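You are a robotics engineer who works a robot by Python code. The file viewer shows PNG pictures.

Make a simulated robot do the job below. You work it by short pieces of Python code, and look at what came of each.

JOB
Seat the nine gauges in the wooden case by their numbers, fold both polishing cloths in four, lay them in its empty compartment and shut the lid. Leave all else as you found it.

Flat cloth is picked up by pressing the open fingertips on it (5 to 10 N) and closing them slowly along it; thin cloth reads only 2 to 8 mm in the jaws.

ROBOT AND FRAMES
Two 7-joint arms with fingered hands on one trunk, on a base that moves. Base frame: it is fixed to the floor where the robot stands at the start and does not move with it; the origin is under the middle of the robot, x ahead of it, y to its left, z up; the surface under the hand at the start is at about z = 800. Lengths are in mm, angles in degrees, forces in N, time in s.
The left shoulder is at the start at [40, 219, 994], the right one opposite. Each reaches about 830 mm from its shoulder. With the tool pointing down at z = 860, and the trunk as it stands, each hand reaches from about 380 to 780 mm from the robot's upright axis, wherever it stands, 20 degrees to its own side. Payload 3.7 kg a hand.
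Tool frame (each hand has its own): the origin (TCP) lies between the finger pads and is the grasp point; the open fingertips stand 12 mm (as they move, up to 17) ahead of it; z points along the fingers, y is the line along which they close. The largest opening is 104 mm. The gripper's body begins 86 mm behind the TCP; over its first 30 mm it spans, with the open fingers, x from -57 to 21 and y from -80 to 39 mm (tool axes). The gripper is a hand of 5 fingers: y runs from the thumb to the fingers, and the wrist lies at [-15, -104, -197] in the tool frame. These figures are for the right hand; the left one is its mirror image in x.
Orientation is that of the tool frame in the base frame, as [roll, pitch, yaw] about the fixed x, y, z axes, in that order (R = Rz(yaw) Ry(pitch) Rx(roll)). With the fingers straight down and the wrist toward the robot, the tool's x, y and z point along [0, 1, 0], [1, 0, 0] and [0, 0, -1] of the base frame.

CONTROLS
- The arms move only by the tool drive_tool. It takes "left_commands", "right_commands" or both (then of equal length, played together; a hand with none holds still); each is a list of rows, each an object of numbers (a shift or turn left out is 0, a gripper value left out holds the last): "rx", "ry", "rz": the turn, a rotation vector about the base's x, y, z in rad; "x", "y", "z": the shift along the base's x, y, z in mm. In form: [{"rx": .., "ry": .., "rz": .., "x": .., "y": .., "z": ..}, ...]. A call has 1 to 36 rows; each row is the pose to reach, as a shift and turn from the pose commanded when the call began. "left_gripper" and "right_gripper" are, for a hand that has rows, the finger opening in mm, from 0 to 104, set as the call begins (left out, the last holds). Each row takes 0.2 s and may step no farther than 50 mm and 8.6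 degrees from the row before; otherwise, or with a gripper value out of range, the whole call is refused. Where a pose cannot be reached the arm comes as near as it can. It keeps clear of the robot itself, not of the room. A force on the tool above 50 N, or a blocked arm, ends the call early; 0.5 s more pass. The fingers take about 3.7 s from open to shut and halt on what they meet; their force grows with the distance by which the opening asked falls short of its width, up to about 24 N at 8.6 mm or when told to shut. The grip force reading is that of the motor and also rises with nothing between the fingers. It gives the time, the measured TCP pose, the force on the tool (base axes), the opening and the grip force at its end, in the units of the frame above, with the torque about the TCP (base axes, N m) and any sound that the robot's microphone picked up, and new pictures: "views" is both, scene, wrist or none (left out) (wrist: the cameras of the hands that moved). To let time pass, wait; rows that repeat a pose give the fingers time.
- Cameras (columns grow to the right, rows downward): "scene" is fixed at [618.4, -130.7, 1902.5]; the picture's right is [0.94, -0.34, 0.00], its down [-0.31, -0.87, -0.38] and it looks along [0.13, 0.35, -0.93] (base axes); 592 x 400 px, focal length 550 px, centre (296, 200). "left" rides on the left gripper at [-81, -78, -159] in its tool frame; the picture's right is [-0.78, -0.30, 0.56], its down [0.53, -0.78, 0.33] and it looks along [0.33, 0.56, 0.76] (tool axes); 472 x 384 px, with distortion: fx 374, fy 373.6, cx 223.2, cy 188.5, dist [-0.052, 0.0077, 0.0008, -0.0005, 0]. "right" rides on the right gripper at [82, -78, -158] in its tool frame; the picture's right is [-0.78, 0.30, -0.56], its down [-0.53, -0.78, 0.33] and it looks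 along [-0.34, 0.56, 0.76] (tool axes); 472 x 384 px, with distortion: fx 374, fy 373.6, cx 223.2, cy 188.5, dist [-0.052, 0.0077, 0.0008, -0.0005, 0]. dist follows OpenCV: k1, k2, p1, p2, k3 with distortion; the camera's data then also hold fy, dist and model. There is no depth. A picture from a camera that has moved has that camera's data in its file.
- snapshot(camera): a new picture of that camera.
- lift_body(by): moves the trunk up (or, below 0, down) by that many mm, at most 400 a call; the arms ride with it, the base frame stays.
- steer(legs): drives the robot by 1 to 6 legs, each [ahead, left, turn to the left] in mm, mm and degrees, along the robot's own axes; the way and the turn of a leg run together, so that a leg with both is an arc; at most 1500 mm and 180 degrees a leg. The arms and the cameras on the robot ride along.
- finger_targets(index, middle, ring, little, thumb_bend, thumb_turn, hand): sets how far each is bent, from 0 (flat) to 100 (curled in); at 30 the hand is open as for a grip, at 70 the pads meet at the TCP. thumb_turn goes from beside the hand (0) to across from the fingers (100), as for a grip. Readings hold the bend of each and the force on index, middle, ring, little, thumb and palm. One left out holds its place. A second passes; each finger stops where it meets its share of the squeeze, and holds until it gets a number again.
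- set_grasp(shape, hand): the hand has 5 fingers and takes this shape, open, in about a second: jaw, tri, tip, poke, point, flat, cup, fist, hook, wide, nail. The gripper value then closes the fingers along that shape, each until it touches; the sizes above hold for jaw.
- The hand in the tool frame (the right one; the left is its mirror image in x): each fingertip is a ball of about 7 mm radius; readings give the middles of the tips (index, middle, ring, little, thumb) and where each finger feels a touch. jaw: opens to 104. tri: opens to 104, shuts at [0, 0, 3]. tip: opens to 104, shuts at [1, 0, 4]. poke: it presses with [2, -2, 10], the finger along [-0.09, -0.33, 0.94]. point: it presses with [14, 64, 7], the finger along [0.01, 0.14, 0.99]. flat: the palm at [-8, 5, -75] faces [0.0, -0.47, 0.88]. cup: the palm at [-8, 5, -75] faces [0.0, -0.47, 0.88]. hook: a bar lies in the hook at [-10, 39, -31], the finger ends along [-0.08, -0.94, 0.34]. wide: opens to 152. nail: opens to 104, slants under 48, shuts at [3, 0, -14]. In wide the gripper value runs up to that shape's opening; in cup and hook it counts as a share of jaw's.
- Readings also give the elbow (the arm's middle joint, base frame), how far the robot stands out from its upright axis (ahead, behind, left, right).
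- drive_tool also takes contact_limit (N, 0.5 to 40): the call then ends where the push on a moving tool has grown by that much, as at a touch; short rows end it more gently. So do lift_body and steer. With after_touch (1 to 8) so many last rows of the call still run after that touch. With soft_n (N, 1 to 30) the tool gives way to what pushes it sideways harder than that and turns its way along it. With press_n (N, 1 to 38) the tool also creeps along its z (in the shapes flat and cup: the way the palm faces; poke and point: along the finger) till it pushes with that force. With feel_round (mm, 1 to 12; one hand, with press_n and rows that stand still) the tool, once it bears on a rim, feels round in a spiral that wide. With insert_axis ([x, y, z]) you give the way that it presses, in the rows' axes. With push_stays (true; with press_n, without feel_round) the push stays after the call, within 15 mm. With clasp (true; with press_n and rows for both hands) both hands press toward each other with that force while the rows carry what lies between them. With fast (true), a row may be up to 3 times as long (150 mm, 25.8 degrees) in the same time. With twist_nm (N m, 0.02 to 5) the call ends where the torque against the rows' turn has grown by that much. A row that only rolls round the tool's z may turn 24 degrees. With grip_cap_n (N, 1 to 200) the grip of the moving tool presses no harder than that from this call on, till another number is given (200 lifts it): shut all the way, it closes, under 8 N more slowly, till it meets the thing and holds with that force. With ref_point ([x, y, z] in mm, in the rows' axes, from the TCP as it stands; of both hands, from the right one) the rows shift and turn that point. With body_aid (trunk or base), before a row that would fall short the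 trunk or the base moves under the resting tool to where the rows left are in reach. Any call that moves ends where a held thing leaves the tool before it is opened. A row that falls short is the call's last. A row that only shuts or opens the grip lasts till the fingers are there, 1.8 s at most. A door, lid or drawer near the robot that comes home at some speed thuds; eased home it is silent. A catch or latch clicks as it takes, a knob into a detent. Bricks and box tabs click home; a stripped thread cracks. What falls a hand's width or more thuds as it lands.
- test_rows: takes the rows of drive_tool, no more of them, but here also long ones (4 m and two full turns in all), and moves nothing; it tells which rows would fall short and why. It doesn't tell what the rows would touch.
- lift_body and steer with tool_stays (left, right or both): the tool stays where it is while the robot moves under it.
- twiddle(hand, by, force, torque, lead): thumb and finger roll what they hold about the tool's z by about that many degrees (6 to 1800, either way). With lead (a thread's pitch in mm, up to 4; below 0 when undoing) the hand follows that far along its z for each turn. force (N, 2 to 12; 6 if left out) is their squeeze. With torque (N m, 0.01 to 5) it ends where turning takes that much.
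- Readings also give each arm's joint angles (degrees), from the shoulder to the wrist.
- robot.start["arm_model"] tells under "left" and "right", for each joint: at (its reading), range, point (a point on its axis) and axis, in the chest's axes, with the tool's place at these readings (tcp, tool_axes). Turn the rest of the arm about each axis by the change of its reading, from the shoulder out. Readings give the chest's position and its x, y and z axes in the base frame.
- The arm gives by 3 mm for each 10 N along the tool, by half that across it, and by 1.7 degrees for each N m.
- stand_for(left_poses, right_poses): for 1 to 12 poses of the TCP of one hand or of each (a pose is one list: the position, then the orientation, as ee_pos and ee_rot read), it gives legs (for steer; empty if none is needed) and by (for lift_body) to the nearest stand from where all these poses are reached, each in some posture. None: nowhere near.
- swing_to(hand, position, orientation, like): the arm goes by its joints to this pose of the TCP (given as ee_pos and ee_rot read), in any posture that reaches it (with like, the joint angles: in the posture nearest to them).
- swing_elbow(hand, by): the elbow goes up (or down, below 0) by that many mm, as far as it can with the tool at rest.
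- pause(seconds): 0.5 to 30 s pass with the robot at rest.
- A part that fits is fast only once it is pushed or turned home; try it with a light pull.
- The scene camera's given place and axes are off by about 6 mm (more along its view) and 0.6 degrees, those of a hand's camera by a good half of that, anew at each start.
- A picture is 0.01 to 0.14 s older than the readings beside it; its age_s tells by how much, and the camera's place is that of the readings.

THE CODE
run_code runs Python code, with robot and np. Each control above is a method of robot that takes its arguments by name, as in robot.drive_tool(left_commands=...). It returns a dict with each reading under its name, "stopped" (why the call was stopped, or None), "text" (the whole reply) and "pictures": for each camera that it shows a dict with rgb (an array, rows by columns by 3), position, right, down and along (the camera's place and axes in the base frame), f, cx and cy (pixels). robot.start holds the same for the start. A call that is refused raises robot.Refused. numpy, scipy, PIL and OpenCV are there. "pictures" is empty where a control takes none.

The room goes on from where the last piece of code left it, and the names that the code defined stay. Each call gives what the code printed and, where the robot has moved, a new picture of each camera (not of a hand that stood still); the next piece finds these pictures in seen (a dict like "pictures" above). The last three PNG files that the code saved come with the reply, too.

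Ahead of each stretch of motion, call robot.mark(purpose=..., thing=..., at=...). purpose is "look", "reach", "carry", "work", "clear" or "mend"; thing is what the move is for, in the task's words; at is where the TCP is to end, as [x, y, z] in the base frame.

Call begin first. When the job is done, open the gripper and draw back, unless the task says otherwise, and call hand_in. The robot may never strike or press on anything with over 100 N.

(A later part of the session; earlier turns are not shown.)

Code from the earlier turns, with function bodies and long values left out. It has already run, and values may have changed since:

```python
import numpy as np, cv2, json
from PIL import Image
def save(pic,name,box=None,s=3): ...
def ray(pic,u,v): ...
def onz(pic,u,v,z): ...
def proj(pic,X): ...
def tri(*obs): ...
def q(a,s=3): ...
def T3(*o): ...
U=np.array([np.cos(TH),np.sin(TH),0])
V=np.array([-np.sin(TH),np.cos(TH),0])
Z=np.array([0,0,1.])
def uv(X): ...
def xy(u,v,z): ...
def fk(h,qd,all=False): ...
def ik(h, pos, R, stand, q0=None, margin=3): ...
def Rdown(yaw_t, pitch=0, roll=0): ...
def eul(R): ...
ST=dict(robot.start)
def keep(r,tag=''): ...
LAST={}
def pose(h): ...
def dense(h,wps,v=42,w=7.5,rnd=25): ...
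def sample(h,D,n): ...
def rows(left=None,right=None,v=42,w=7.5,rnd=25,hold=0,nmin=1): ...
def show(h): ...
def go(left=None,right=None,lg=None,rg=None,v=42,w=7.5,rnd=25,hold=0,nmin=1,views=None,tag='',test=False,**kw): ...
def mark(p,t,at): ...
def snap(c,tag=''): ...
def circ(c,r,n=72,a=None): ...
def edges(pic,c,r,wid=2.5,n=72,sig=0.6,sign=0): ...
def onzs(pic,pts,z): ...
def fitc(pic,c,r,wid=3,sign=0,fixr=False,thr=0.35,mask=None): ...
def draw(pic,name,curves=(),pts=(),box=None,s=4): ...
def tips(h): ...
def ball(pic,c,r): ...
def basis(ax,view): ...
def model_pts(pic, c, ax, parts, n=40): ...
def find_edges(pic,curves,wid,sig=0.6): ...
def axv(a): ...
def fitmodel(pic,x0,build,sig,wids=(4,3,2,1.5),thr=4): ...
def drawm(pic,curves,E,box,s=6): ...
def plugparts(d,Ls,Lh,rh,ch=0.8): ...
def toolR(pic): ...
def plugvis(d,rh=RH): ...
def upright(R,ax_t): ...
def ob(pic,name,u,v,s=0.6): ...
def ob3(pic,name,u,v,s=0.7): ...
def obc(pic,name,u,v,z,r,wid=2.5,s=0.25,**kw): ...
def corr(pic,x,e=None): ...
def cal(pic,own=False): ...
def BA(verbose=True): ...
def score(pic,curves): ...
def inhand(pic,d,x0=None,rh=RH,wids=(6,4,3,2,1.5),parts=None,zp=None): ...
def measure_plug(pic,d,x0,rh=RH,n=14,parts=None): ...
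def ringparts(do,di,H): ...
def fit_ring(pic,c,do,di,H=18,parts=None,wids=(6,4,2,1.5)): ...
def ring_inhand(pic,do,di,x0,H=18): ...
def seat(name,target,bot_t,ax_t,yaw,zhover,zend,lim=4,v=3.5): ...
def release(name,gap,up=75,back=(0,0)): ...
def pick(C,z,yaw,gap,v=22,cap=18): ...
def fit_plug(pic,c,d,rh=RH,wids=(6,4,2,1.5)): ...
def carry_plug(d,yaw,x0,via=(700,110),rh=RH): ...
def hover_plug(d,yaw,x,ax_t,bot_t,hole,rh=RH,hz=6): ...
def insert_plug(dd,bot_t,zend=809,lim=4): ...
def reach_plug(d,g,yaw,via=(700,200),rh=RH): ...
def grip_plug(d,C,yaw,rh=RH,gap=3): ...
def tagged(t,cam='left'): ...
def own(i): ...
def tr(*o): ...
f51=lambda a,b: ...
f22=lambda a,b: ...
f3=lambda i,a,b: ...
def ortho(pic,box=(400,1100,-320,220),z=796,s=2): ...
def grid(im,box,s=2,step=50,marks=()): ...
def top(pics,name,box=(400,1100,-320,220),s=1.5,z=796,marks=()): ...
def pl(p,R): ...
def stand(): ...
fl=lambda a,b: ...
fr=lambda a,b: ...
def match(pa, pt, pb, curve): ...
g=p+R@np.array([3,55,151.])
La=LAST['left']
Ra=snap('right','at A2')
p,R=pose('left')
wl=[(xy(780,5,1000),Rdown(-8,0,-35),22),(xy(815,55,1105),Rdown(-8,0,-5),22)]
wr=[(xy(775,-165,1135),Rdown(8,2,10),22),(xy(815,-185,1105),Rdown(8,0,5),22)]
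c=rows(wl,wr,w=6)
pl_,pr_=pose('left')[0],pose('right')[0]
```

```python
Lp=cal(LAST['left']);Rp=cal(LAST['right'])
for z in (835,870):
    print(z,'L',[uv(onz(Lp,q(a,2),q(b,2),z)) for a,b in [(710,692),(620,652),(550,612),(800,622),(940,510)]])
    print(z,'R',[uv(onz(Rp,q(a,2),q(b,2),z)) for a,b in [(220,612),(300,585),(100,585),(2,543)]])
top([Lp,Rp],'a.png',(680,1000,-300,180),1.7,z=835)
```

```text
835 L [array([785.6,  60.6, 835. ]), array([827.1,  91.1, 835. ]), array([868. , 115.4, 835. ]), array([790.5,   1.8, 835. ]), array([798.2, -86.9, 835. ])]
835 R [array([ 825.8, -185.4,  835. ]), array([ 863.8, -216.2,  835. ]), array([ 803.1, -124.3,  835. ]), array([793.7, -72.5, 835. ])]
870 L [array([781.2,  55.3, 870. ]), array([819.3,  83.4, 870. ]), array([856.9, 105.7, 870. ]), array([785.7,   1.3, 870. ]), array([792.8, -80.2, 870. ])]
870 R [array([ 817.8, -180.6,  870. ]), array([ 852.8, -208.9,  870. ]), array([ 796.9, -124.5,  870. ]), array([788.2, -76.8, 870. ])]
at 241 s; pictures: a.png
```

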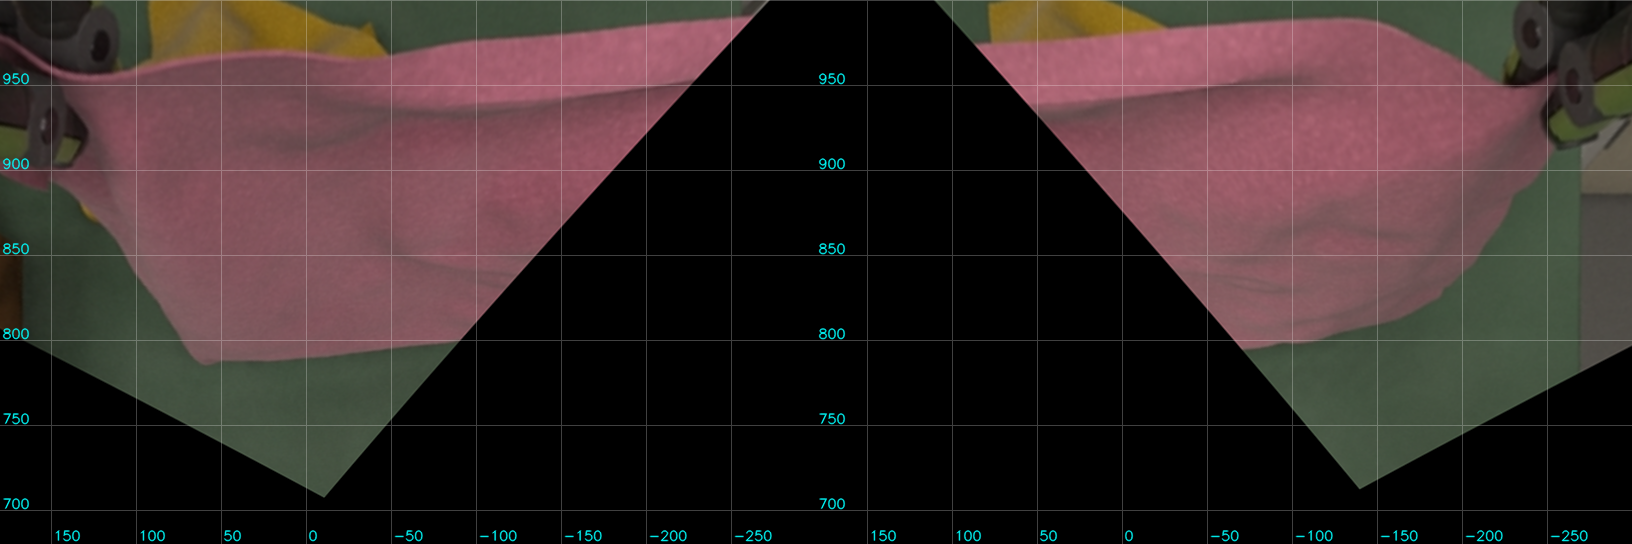

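```python
def both(pts,vl,vr,v=22,yl=-8,yr=8,rl=-5,rr=5):
    wl=[(xy(p_[0],vl,p_[1]),Rdown(yl,p_[2] if len(p_)>2 else 0,rl),v) for p_ in pts];wr=[(xy(p_[0],vr,p_[1]),Rdown(yr,p_[2] if len(p_)>2 else 0,rr),v) for p_ in pts]
    return dict(left=wl,right=wr)
pts=[(830,1092),(800,1060),(700,980),(612,918)]
W=both(pts,59,-189,yr=5,rr=8);go(**W,test=True)
mark('work','lay out the lower half of the pink cloth',xy(612,-189,918))
r=go(**W,hold=1,views='both',tag='laid pink')
save(LAST['left'],'a.png',s=2);save(LAST['right'],'b.png',s=2)
top([cal(LAST['left']),cal(LAST['right'])],'c.png',(600,950,-300,180),1.7,z=797)
```

```text
every row is in reach
left fingertips at the last pose, as now bent (base frame): [[595.0, -147.0, 916.0], [602.0, -130.0, 914.0], [608.0, -109.0, 981.0], [613.0, -97.0, 986.0], [592.0, -134.0, 914.0]]
right fingertips at the last pose, as now bent (base frame): [[526.0, -365.0, 915.0], [517.0, -383.0, 914.0], [507.0, -406.0, 980.0], [503.0, -418.0, 982.0], [517.0, -371.0, 914.0]]
t 247.3 rows 16 stopped: None {}
left uv [612.3  58.7 918.2] rot [-179.7    5.    63.1] F [ 0.   0.3 -0.4] gap 0.0 gF 19.8 ff [0.0, 0.0, 0.1, 0.0, 0.1, 0.1] q [ 130.   38. -102.  134.   84.  -80.  104.]
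right uv [ 611.5 -190.1  918.6] rot [-179.8   -8.2   76.3] F [-0.2 -0.1  0. ] gap 0.0 gF 20.5 ff [0.1, 0.1, 0.0, 0.1, 0.1, 0.0] q [ 118.   60.  -98.  125.  -92.   66. -127.]
at 247 s; pictures: scene, right, left, a.png, b.png, c.png
```

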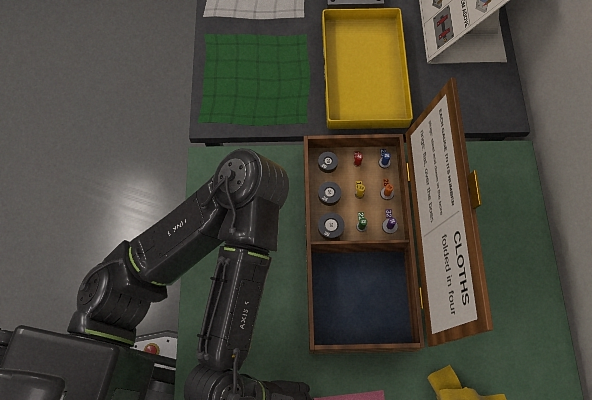

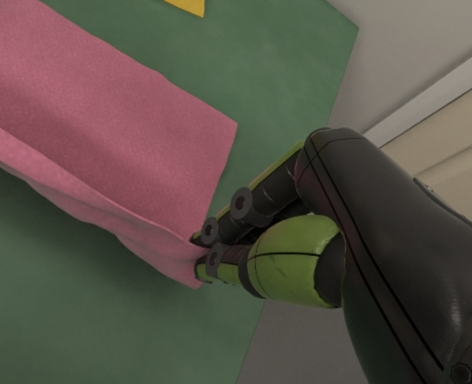

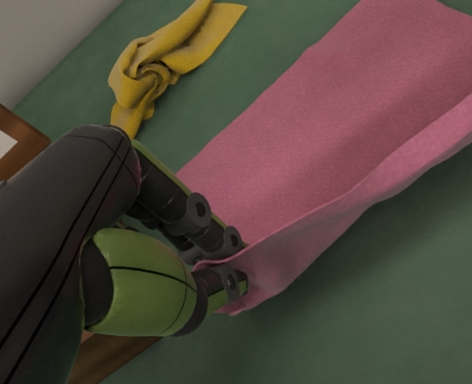

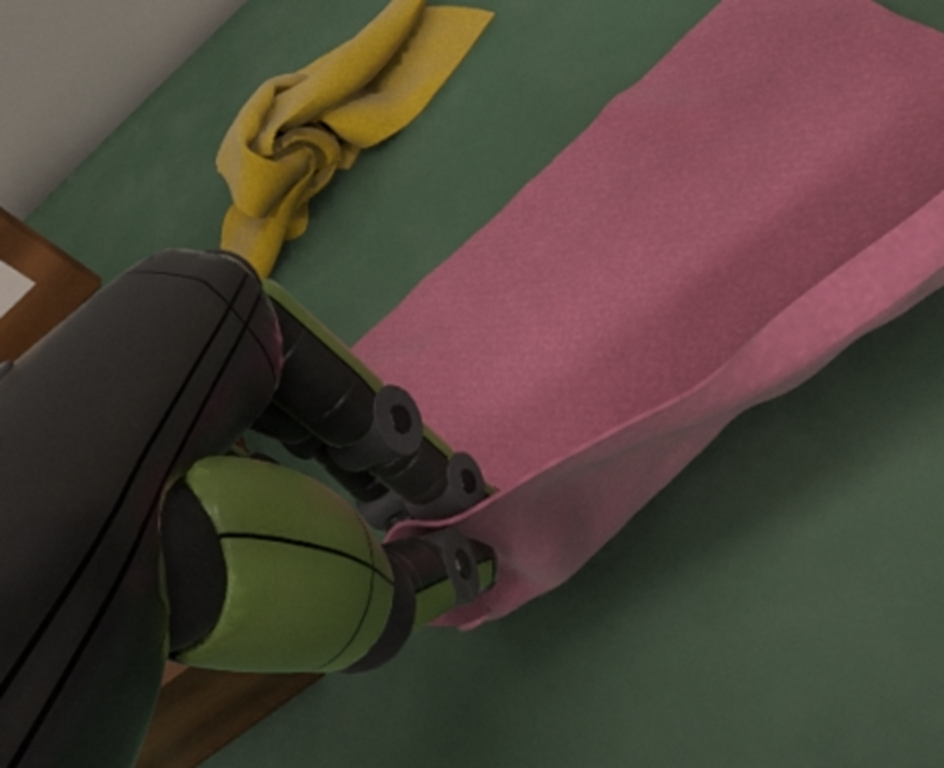

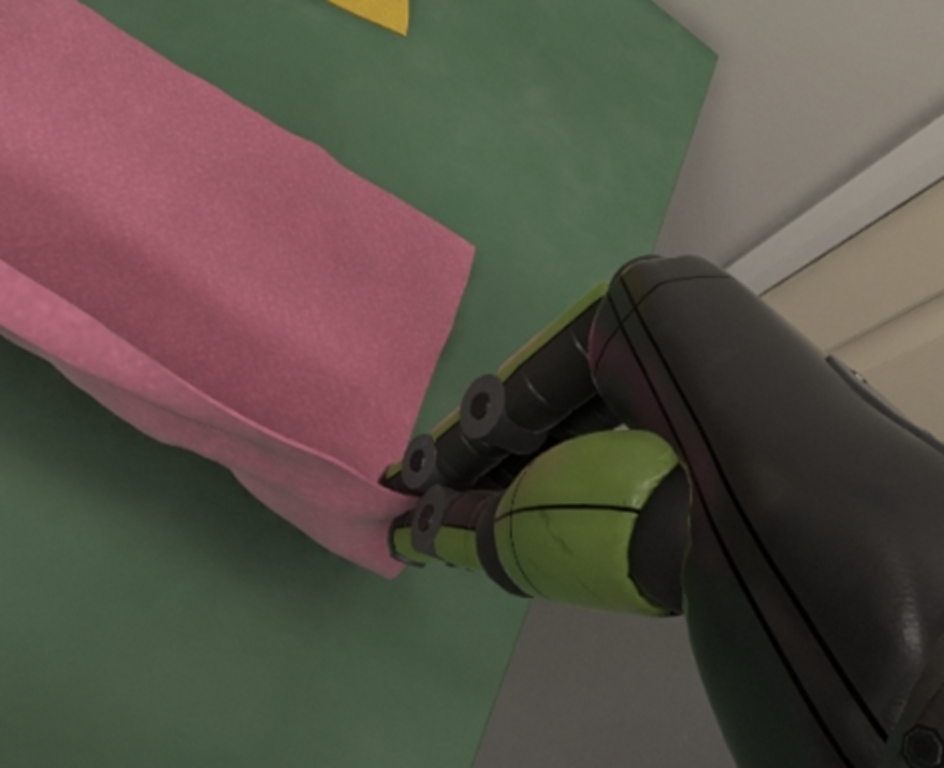

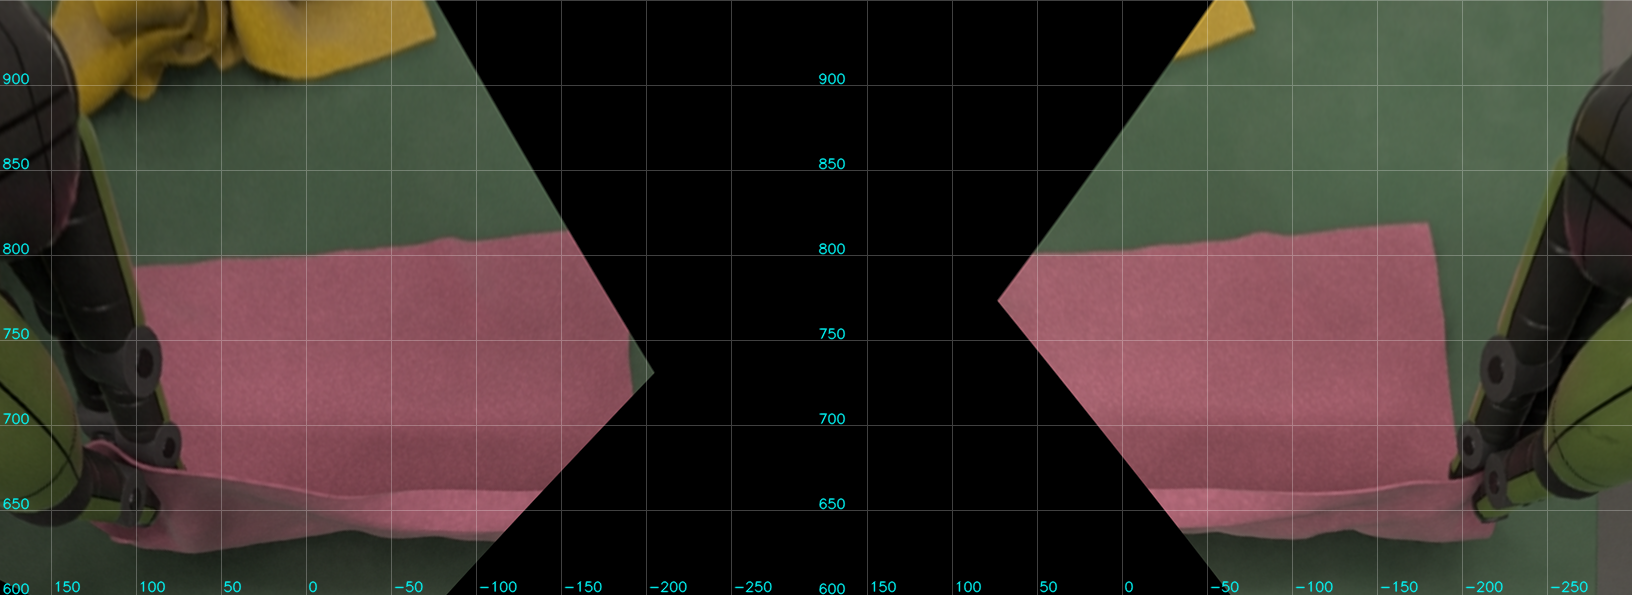

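```python
Sn=cal(LAST['scene']);save(Sn,'c.png',(290,370,410,400),s=10)
cR=onz(cal(LAST['right']),q(475,2),q(246,2),797);cL=onz(Sn,384.3,390.6,797);print(uv(cR),uv(cL),np.linalg.norm(cR-cL))
e_=(cL-cR)/np.linalg.norm(cL-cR);d_=np.cross(e_,Z);ang=np.degrees(np.arctan2(d_@V,d_@U));print(ang)
tR=cR+16*e_-24*d_;tL=cL-28*e_-24*d_;print(uv(tR),uv(tL),np.linalg.norm(tR-tL))
def zz(p,z): return np.array([p[0],p[1],z])
wl=[(zz(tL-100*d_,908),Rdown(-4,-2,-5),18),(zz(tL-35*d_,862),Rdown(0,-8,-3),18),(zz(tL-5*d_,830),Rdown(0,-10,-3),14)]
wr=[(zz(tR-100*d_,908),Rdown(5,-2,8),18),(zz(tR-35*d_,862),Rdown(5,-8,6),18),(zz(tR-5*d_,830),Rdown(5,-10,6),14)]
go(left=wl,right=wr,test=True)
mark('work','fold the pink cloth in half',zz(tR,818))
r=go(left=wl,right=wr,hold=1,views='both',tag='fold1 pink')
save(LAST['left'],'a.png',s=3);save(LAST['right'],'b.png',s=3)
```

```text
[ 819.5 -179.6  797. ] [794.7 110.5 797. ] 291.1619461293162
4.879798403015796
[ 794.2 -165.7  797. ] [773.2  80.5 797. ] 247.16194612931625
every row is in reach
left fingertips at the last pose, as now bent (base frame): [[751.0, -176.0, 827.0], [755.0, -159.0, 827.0], [768.0, -142.0, 893.0], [772.0, -131.0, 899.0], [746.0, -164.0, 827.0]]
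right fingertips at the last pose, as now bent (base frame): [[702.0, -398.0, 825.0], [692.0, -417.0, 826.0], [694.0, -440.0, 893.0], [691.0, -452.0, 895.0], [692.0, -404.0, 826.0]]
t 251.5 rows 15 stopped: None {}
left uv [767.6  80.5 830.3] rot [-170.4    2.9   72. ] F [-0.4  0.5 -0.7] gap 0.0 gF 20.0 ff [0.0, 0.0, 0.1, 0.0, 0.1, 0.0] q [ 114.   37. -112.  104.   79.  -71.   84.]
right uv [ 790.  -166.3  829.9] rot [-170.3   -6.    75.4] F [-0.2  0.   0.1] gap 0.0 gF 19.8 ff [0.1, 0.1, 0.0, 0.0, 0.0, 0.1] q [ 102.   29. -102.   78.  -89.   61. -145.]
at 252 s; pictures: scene, right, left, c.png, a.png, b.png
```

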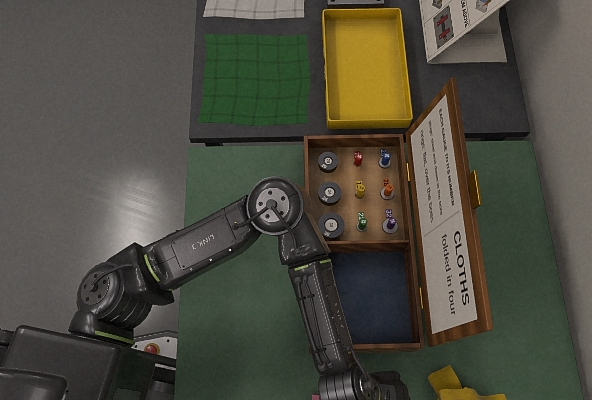

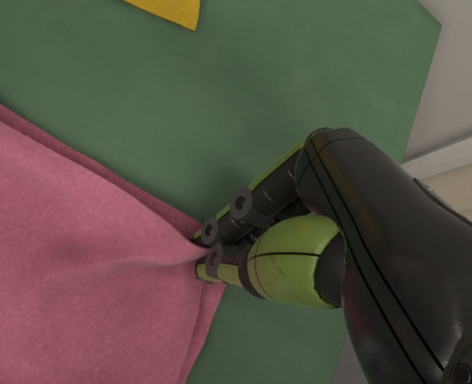

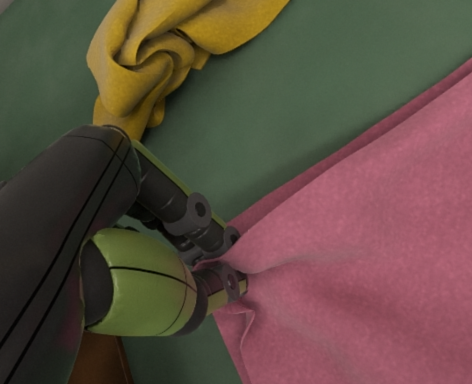

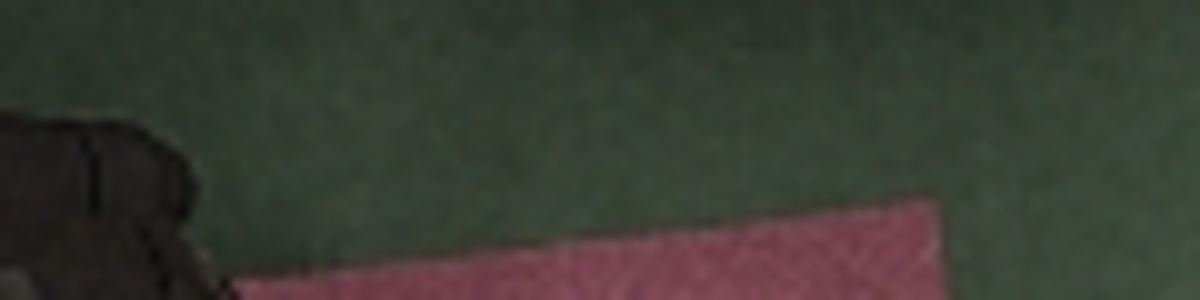

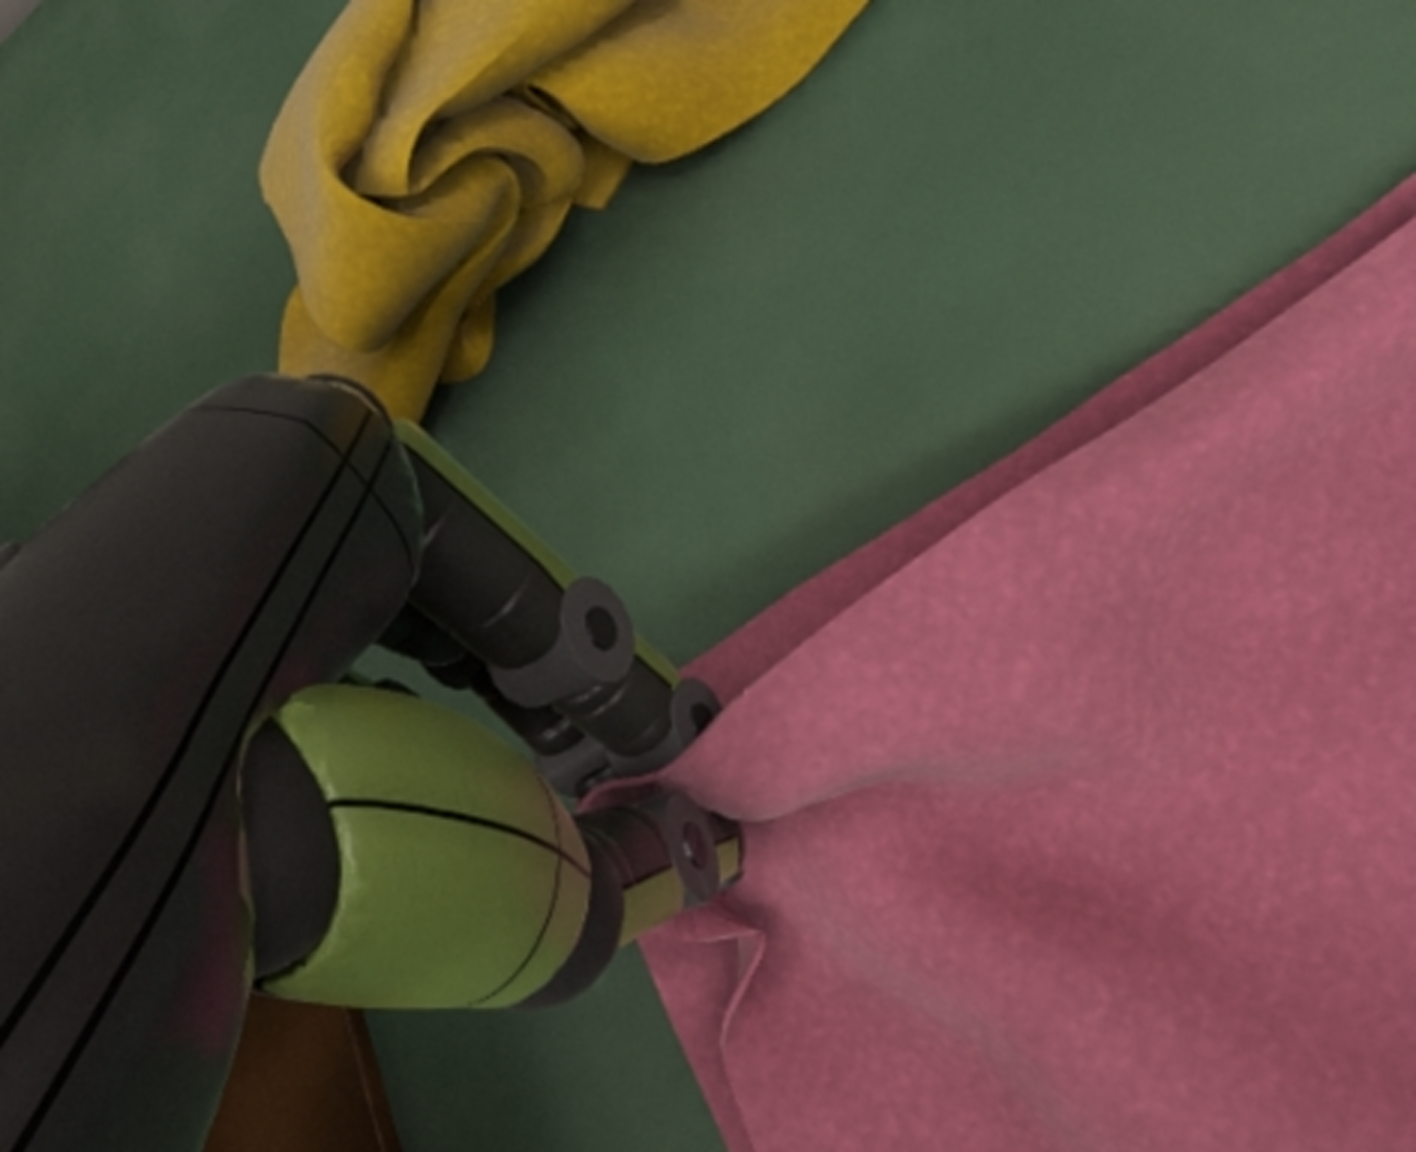

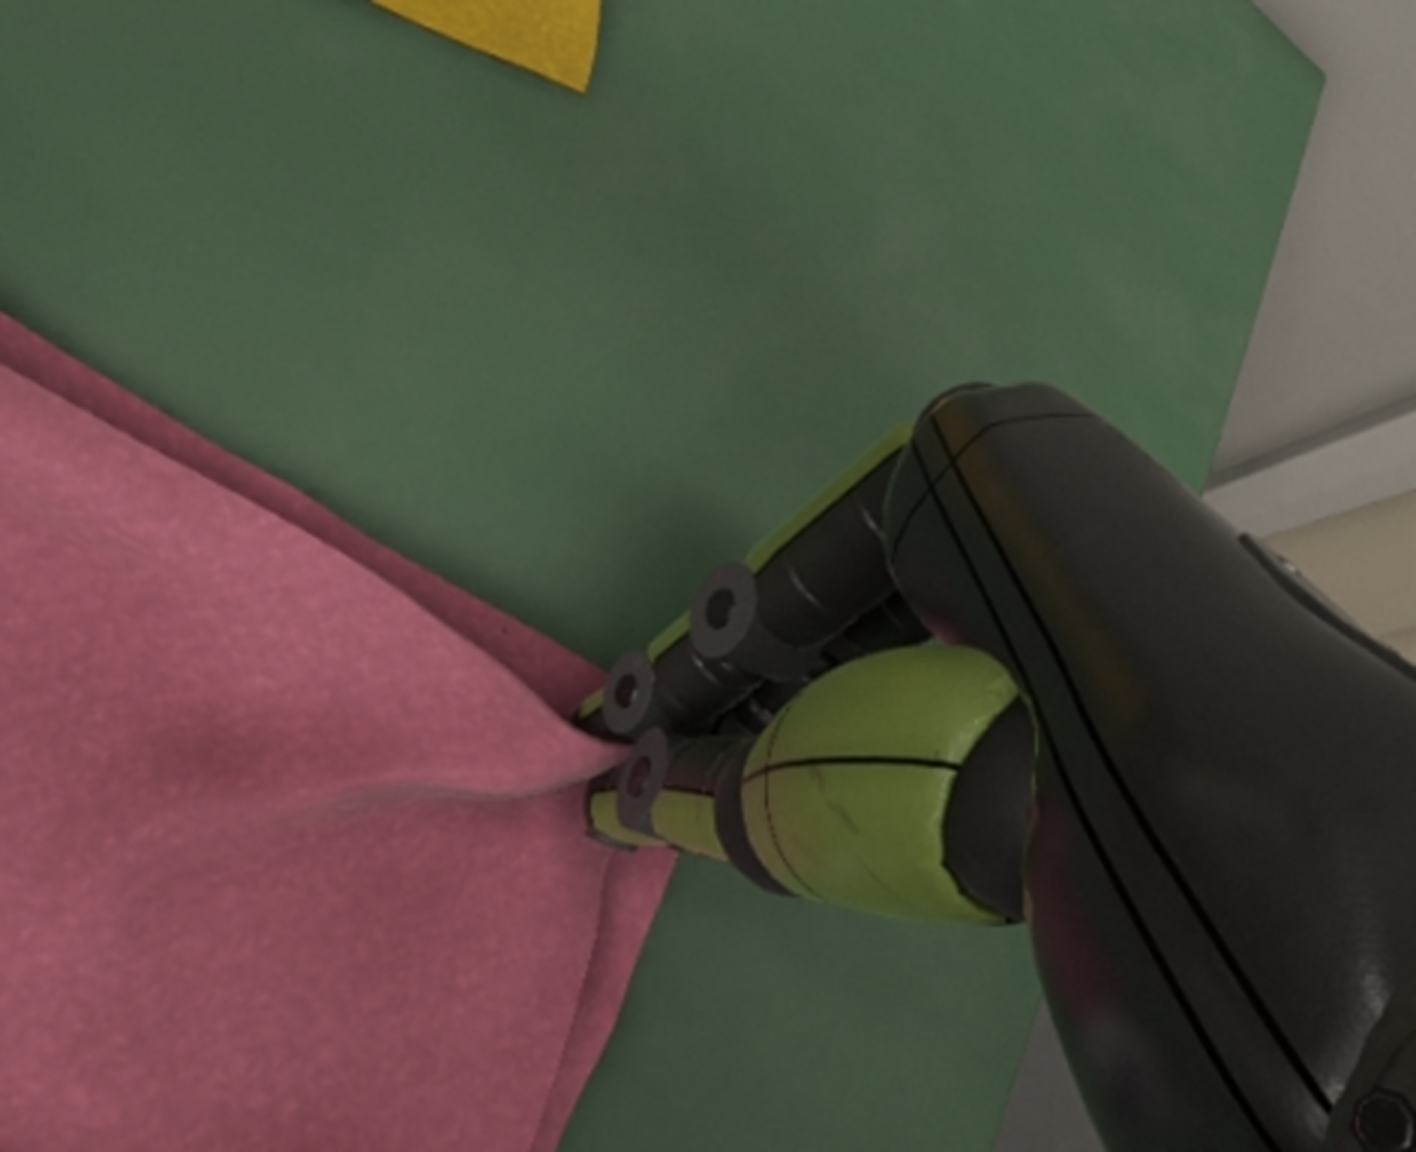

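```python
top([cal(LAST['left']),cal(LAST['right'])],'c.png',(680,860,-230,150),2.5,z=798)
```

```text
at 252 s; pictures: c.png
```

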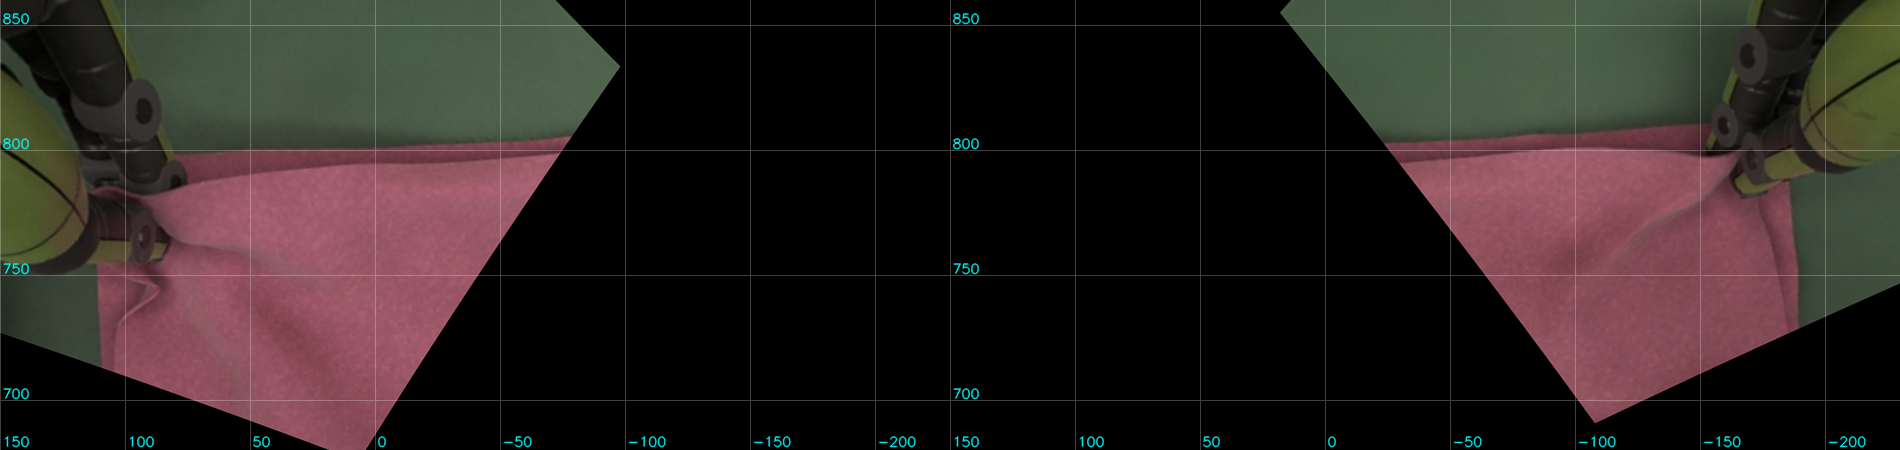

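```python
pl_,Rl=pose('left');pr_,Rr_=pose('right')
a=zz(pl_+12*d_+7*e_,818);b=zz(pr_+9*d_-5*e_,818)
r=go(left=[(a,None,8)],right=[(b,None,8)])
mark('clear','pink polishing cloth',a+[0,0,90])
pl_,Rl=pose('left');pr_,Rr_=pose('right')
r=go(left=[(pl_,None)],right=[(pr_,None)],lg=22,rg=22)
r=go(left=[(pl_+8*d_+[0,0,30],None,15),(xy(760,100,930),Rdown(-20),25)],right=[(pr_+8*d_+[0,0,30],None,15),(xy(720,-215,960),Rdown(10,0,8),25)],hold=1,views='both',tag='half pink')
save(LAST['left'],'a.png',s=2);save(LAST['right'],'b.png',s=2)
top([cal(LAST['left']),cal(LAST['right'])],'c.png',(620,860,-230,150),2.3,z=800)
```

```text
t 252.6 rows 4 stopped: None {}
left uv [778.9  88.3 817.7] rot [-170.4    2.9   72. ] F [ 0.   0.1 -0.3] gap 0.0 gF 20.3 ff [0.1, 0.0, 0.0, 0.0, 0.1, 0.0] q [ 112.   38. -113.  103.   78.  -69.   82.]
right uv [ 799.1 -169.7  819.5] rot [-170.3   -6.    75.4] F [-0.6  0.3  1.9] gap 0.0 gF 20.6 ff [0.0, 0.1, 0.1, 0.0, 0.0, 0.0] q [ 101.   28. -102.   75.  -89.   60. -147.]
t 253.9 rows 1 stopped: None {}
left uv [778.8  88.  817.6] rot [-170.4    3.    72.1] F [ 0.   0.4 -0.3] gap 22.1 gF 0.1 ff [0.1, 0.0, 0.0, 0.1, 0.0, 0.1] q [ 112.   38. -113.  103.   78.  -69.   82.]
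right uv [ 799.  -170.2  818.8] rot [-170.3   -5.9   75.3] F [-0.5  0.2  1. ] gap 23.8 gF 0.2 ff [0.0, 0.1, 0.1, 0.1, 0.0, 0.0] q [ 101.   28. -102.   75.  -89.   60. -146.]
t 256.4 rows 10 stopped: None {}
left uv [760.7 100.3 929.9] rot [-179.8    0.    51.5] F [ 0.1  0.8 -0.4] gap 22.1 gF 0.0 ff [0.0, 0.1, 0.1, 0.1, 0.0, 0.1] q [ 123.   46. -106.  110.   83.  -70.   60.]
right uv [ 719.7 -215.2  958.8] rot [-179.7   -7.8   81.6] F [-0.3 -0.1 -0.1] gap 23.1 gF 0.1 ff [0.0, 0.1, 0.0, 0.0, 0.0, 0.0] q [ 114.   47.  -94.   95.  -82.   66. -151.]
at 256 s; pictures: scene, right, left, a.png, b.png, c.png
```

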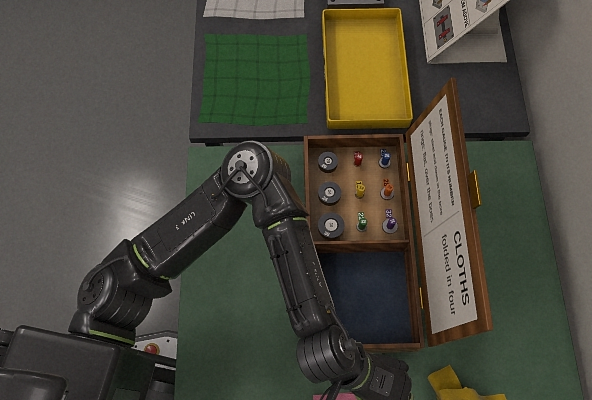

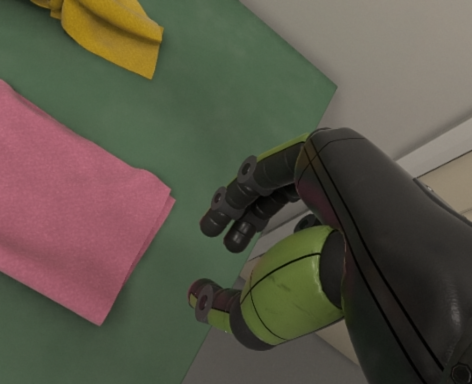

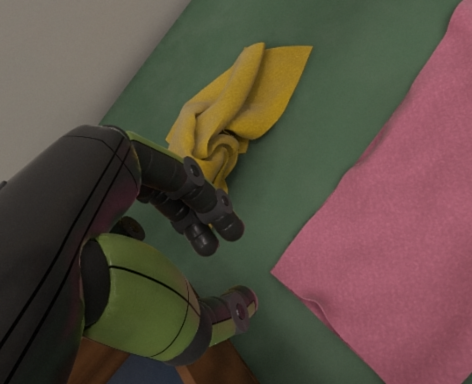

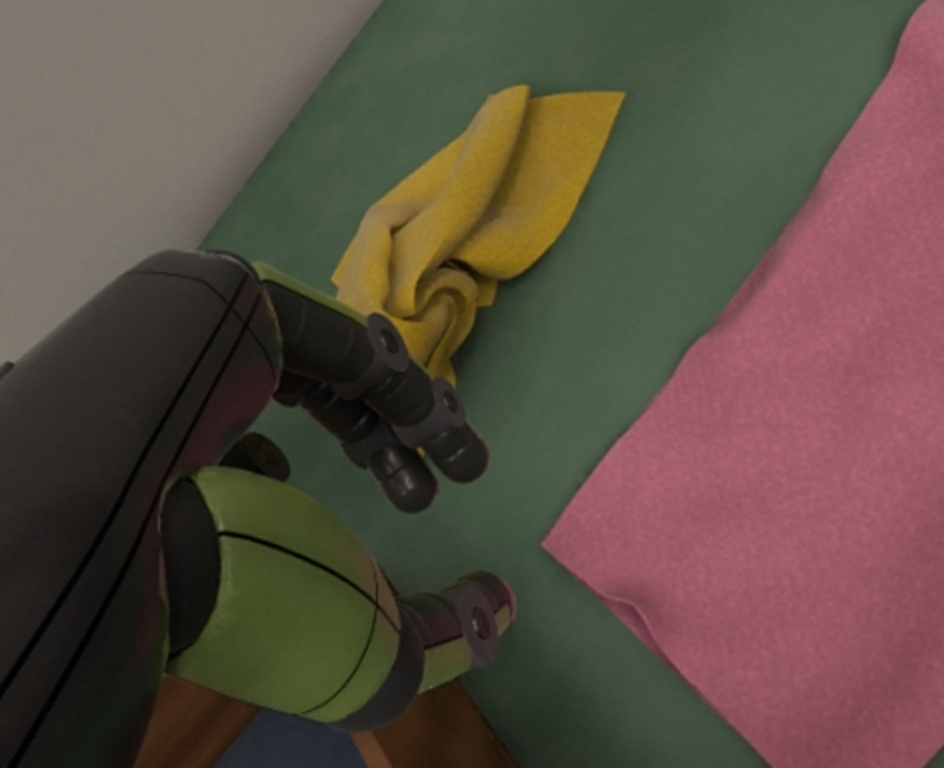

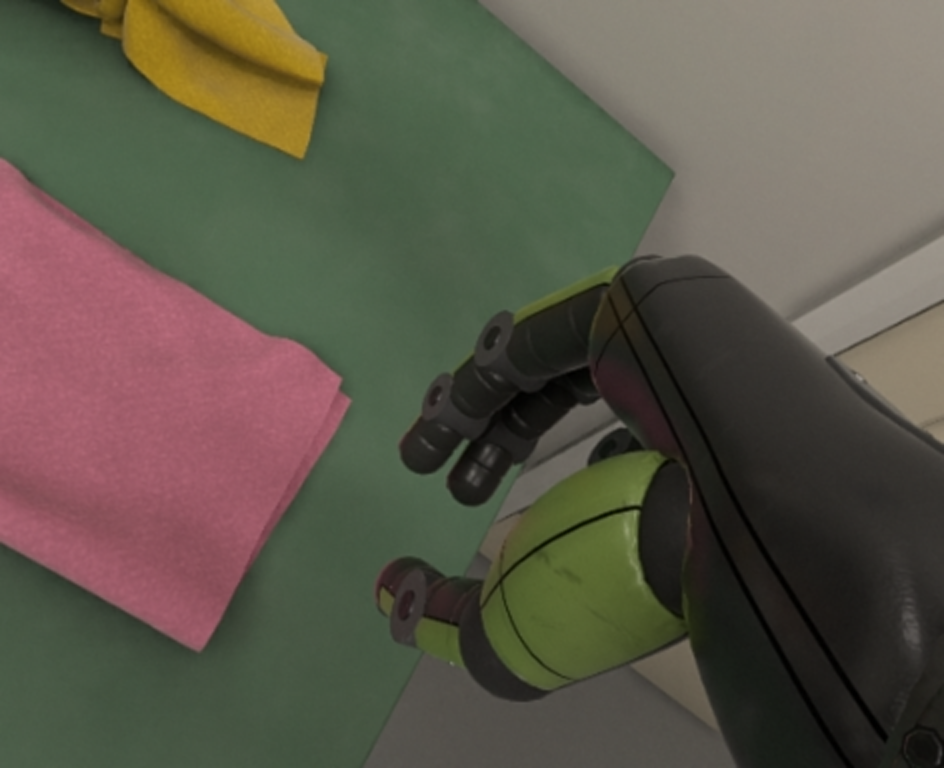

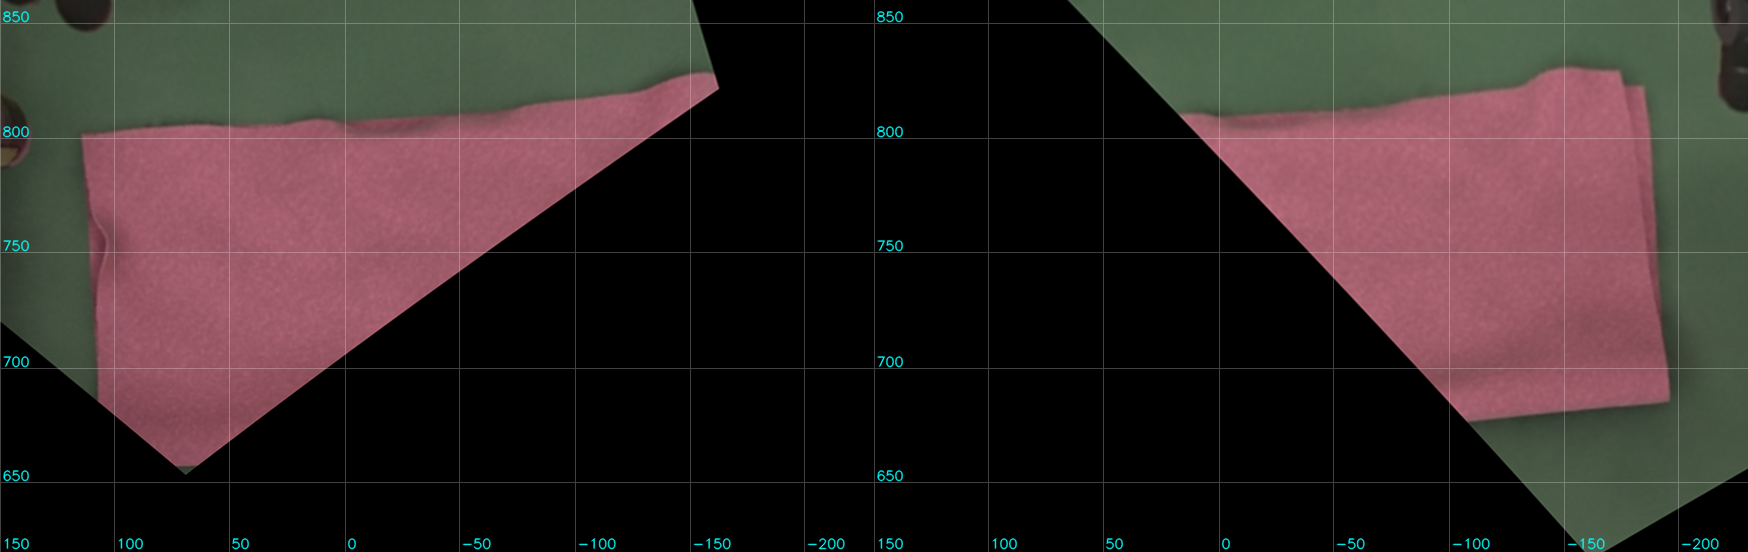

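```python
gm=xy(739,-38,816);Rm=Rdown(-85.5,1.2)
wl=[(gm+[0,0,70],Rm),(gm+[0,0,12],None,20)]
go(left=wl,test=True)
for pos,o in [((739,-38,812),(-85.5,0)),((739,-38,980),(-85.5,0)),((758,330,840),(-90,0)),((758,200,950),(-90,0)),((600,286,960),(0,0)),((640,286,960),(0,0)),((795,286,840),(0,0))]:
    x_,e,a=ik('left',xy(*pos),Rdown(*o),stand(),ST['left_joint angles']);print(pos,o,x_,round(e,1),round(a,1))
mark('reach','pink polishing cloth, middle',gm)
r=go(left=wl,lg=56,views='wrist',tag='over mid pink');snap('right','over mid pink');print(ST['left_fingertips'])
top([cal(LAST['left']),cal(LAST['right'])],'c.png',(620,860,-230,150),2.3,z=801,marks=[uv(t) for t in tips('left')[[0,1,4]]])
```

```text
every row is in reach
left fingertips at the last pose, as now bent (base frame): [[677.0, -286.0, 824.0], [693.0, -290.0, 824.0], [715.0, -268.0, 884.0], [727.0, -269.0, 890.0], [693.0, -252.0, 825.0]]
(739, -38, 812) (-85.5, 0) [ 92.3  29.9 -90.9  88.3 102.5 -54.7 -17.6] 0.0 0.0
(739, -38, 980) (-85.5, 0) [105.8  25.4 -80.4  77.9 111.8 -73.3 -16.9] 0.0 0.0
(758, 330, 840) (-90, 0) [100.2  73.2 -95.6  83.5 126.7 -80.1 -68.6] 0.0 0.0
(758, 200, 950) (-90, 0) [104.7  57.6 -83.   85.4 123.3 -83.7 -44.4] 0.0 0.0
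(600, 286, 960) (0, 0) [ 148.1   83.  -103.4  141.    94.3  -99.8   67.9] 2.4 0.3
(640, 286, 960) (0, 0) [136.8  80.8 -98.2 135.5  88.3 -96.6  64.6] 0.0 0.0
(795, 286, 840) (0, 0) [ 117.7   70.3 -115.1  112.9   67.2  -67.    60.6] 0.0 0.0
t 260.1 rows 13 stopped: None {}
left uv [739.4 -38.2 827.7] rot [178.6   0.1 -14. ] F [-0.3  0.  -0.4] gap 56.1 gF 0.0 ff [0.0, 0.1, 0.1, 0.0, 0.0, 0.0] q [ 97.  31. -95.  89. 108. -52. -19.]
[[-7.9, 34.6, 3.9], [8.9, 35.0, 3.8], [25.0, -6.4, -55.8], [37.6, -8.9, -61.7], [0.3, -36.2, 3.4]]
at 260 s; pictures: scene, left, c.png
```

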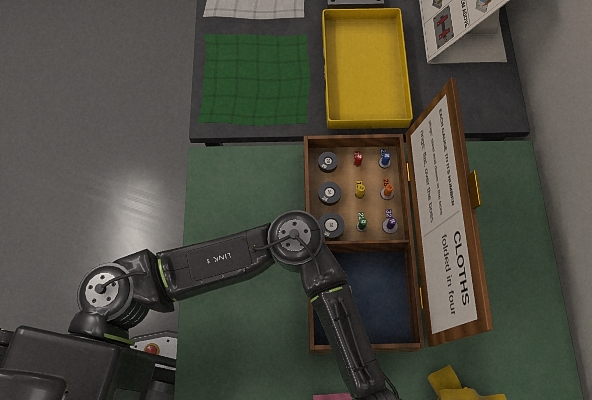

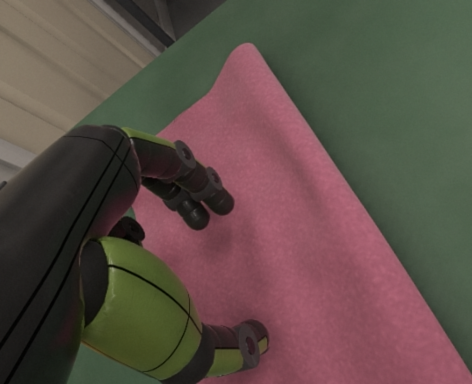

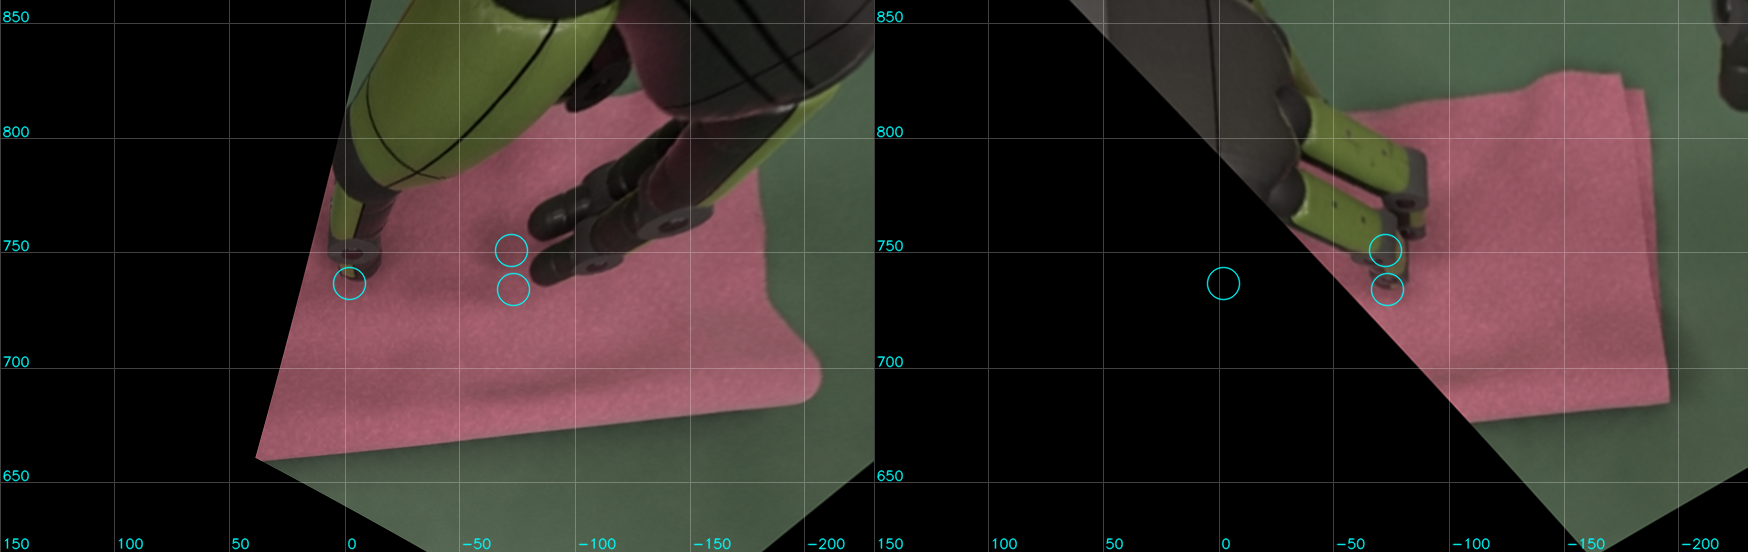

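```python
gm=xy(727,-39.5,816);mark('work','fold the pink cloth in four',gm)
go(left=[(gm,None,8)])
p,R=pose('left')
r=go(left=[(p,None)],hold=5,press_n=8);print(r['left_torque'])
p,R=pose('left')
r=go(left=[(p,None)],lg=0,hold=10,press_n=8,grip_cap_n=22,views='wrist',tag='pinch mid pink');print(ST['left_fingertips']);snap('right','pinch mid pink')
save(LAST['left'],'a.png',s=2);save(LAST['right'],'b.png',(0,60,260,384),s=4)
```

```text
t 261.2 rows 4 stopped: None {}
left uv [726.8 -39.2 816. ] rot [178.6   0.1 -14. ] F [-0.2  0.2 -0.4] gap 56.1 gF 0.0 ff [0.1, 0.0, 0.0, 0.0, 0.0, 0.0] q [ 96.  32. -96.  92. 105. -50. -16.]
t 262.6 rows 6 stopped: None {}
left uv [726.6 -39.5 809.9] rot [178.9  -0.1 -13.9] F [-0.3  0.7  8.2] gap 56.4 gF 0.1 ff [0.0, 0.0, 0.0, 0.0, 0.0, 0.0] q [ 96.  31. -96.  92. 104. -49. -16.]
[0.3, -0.05, 0.02]
t 267.8 rows 11 stopped: None {}
left uv [727.4 -39.5 808.8] rot [178.7  -0.2 -13.9] F [1.5 0.8 8.5] gap 0.0 gF 22.4 ff [0.0, 0.0, 0.0, 0.1, 0.1, 0.1] q [ 96.  31. -96.  92. 104. -49. -16.]
[[-7.8, -4.4, 2.3], [9.7, -5.4, 0.8], [25.3, -4.5, -65.0], [36.7, -4.7, -70.4], [-3.1, -17.7, 2.4]]
at 268 s; pictures: scene, left, a.png, b.png
```

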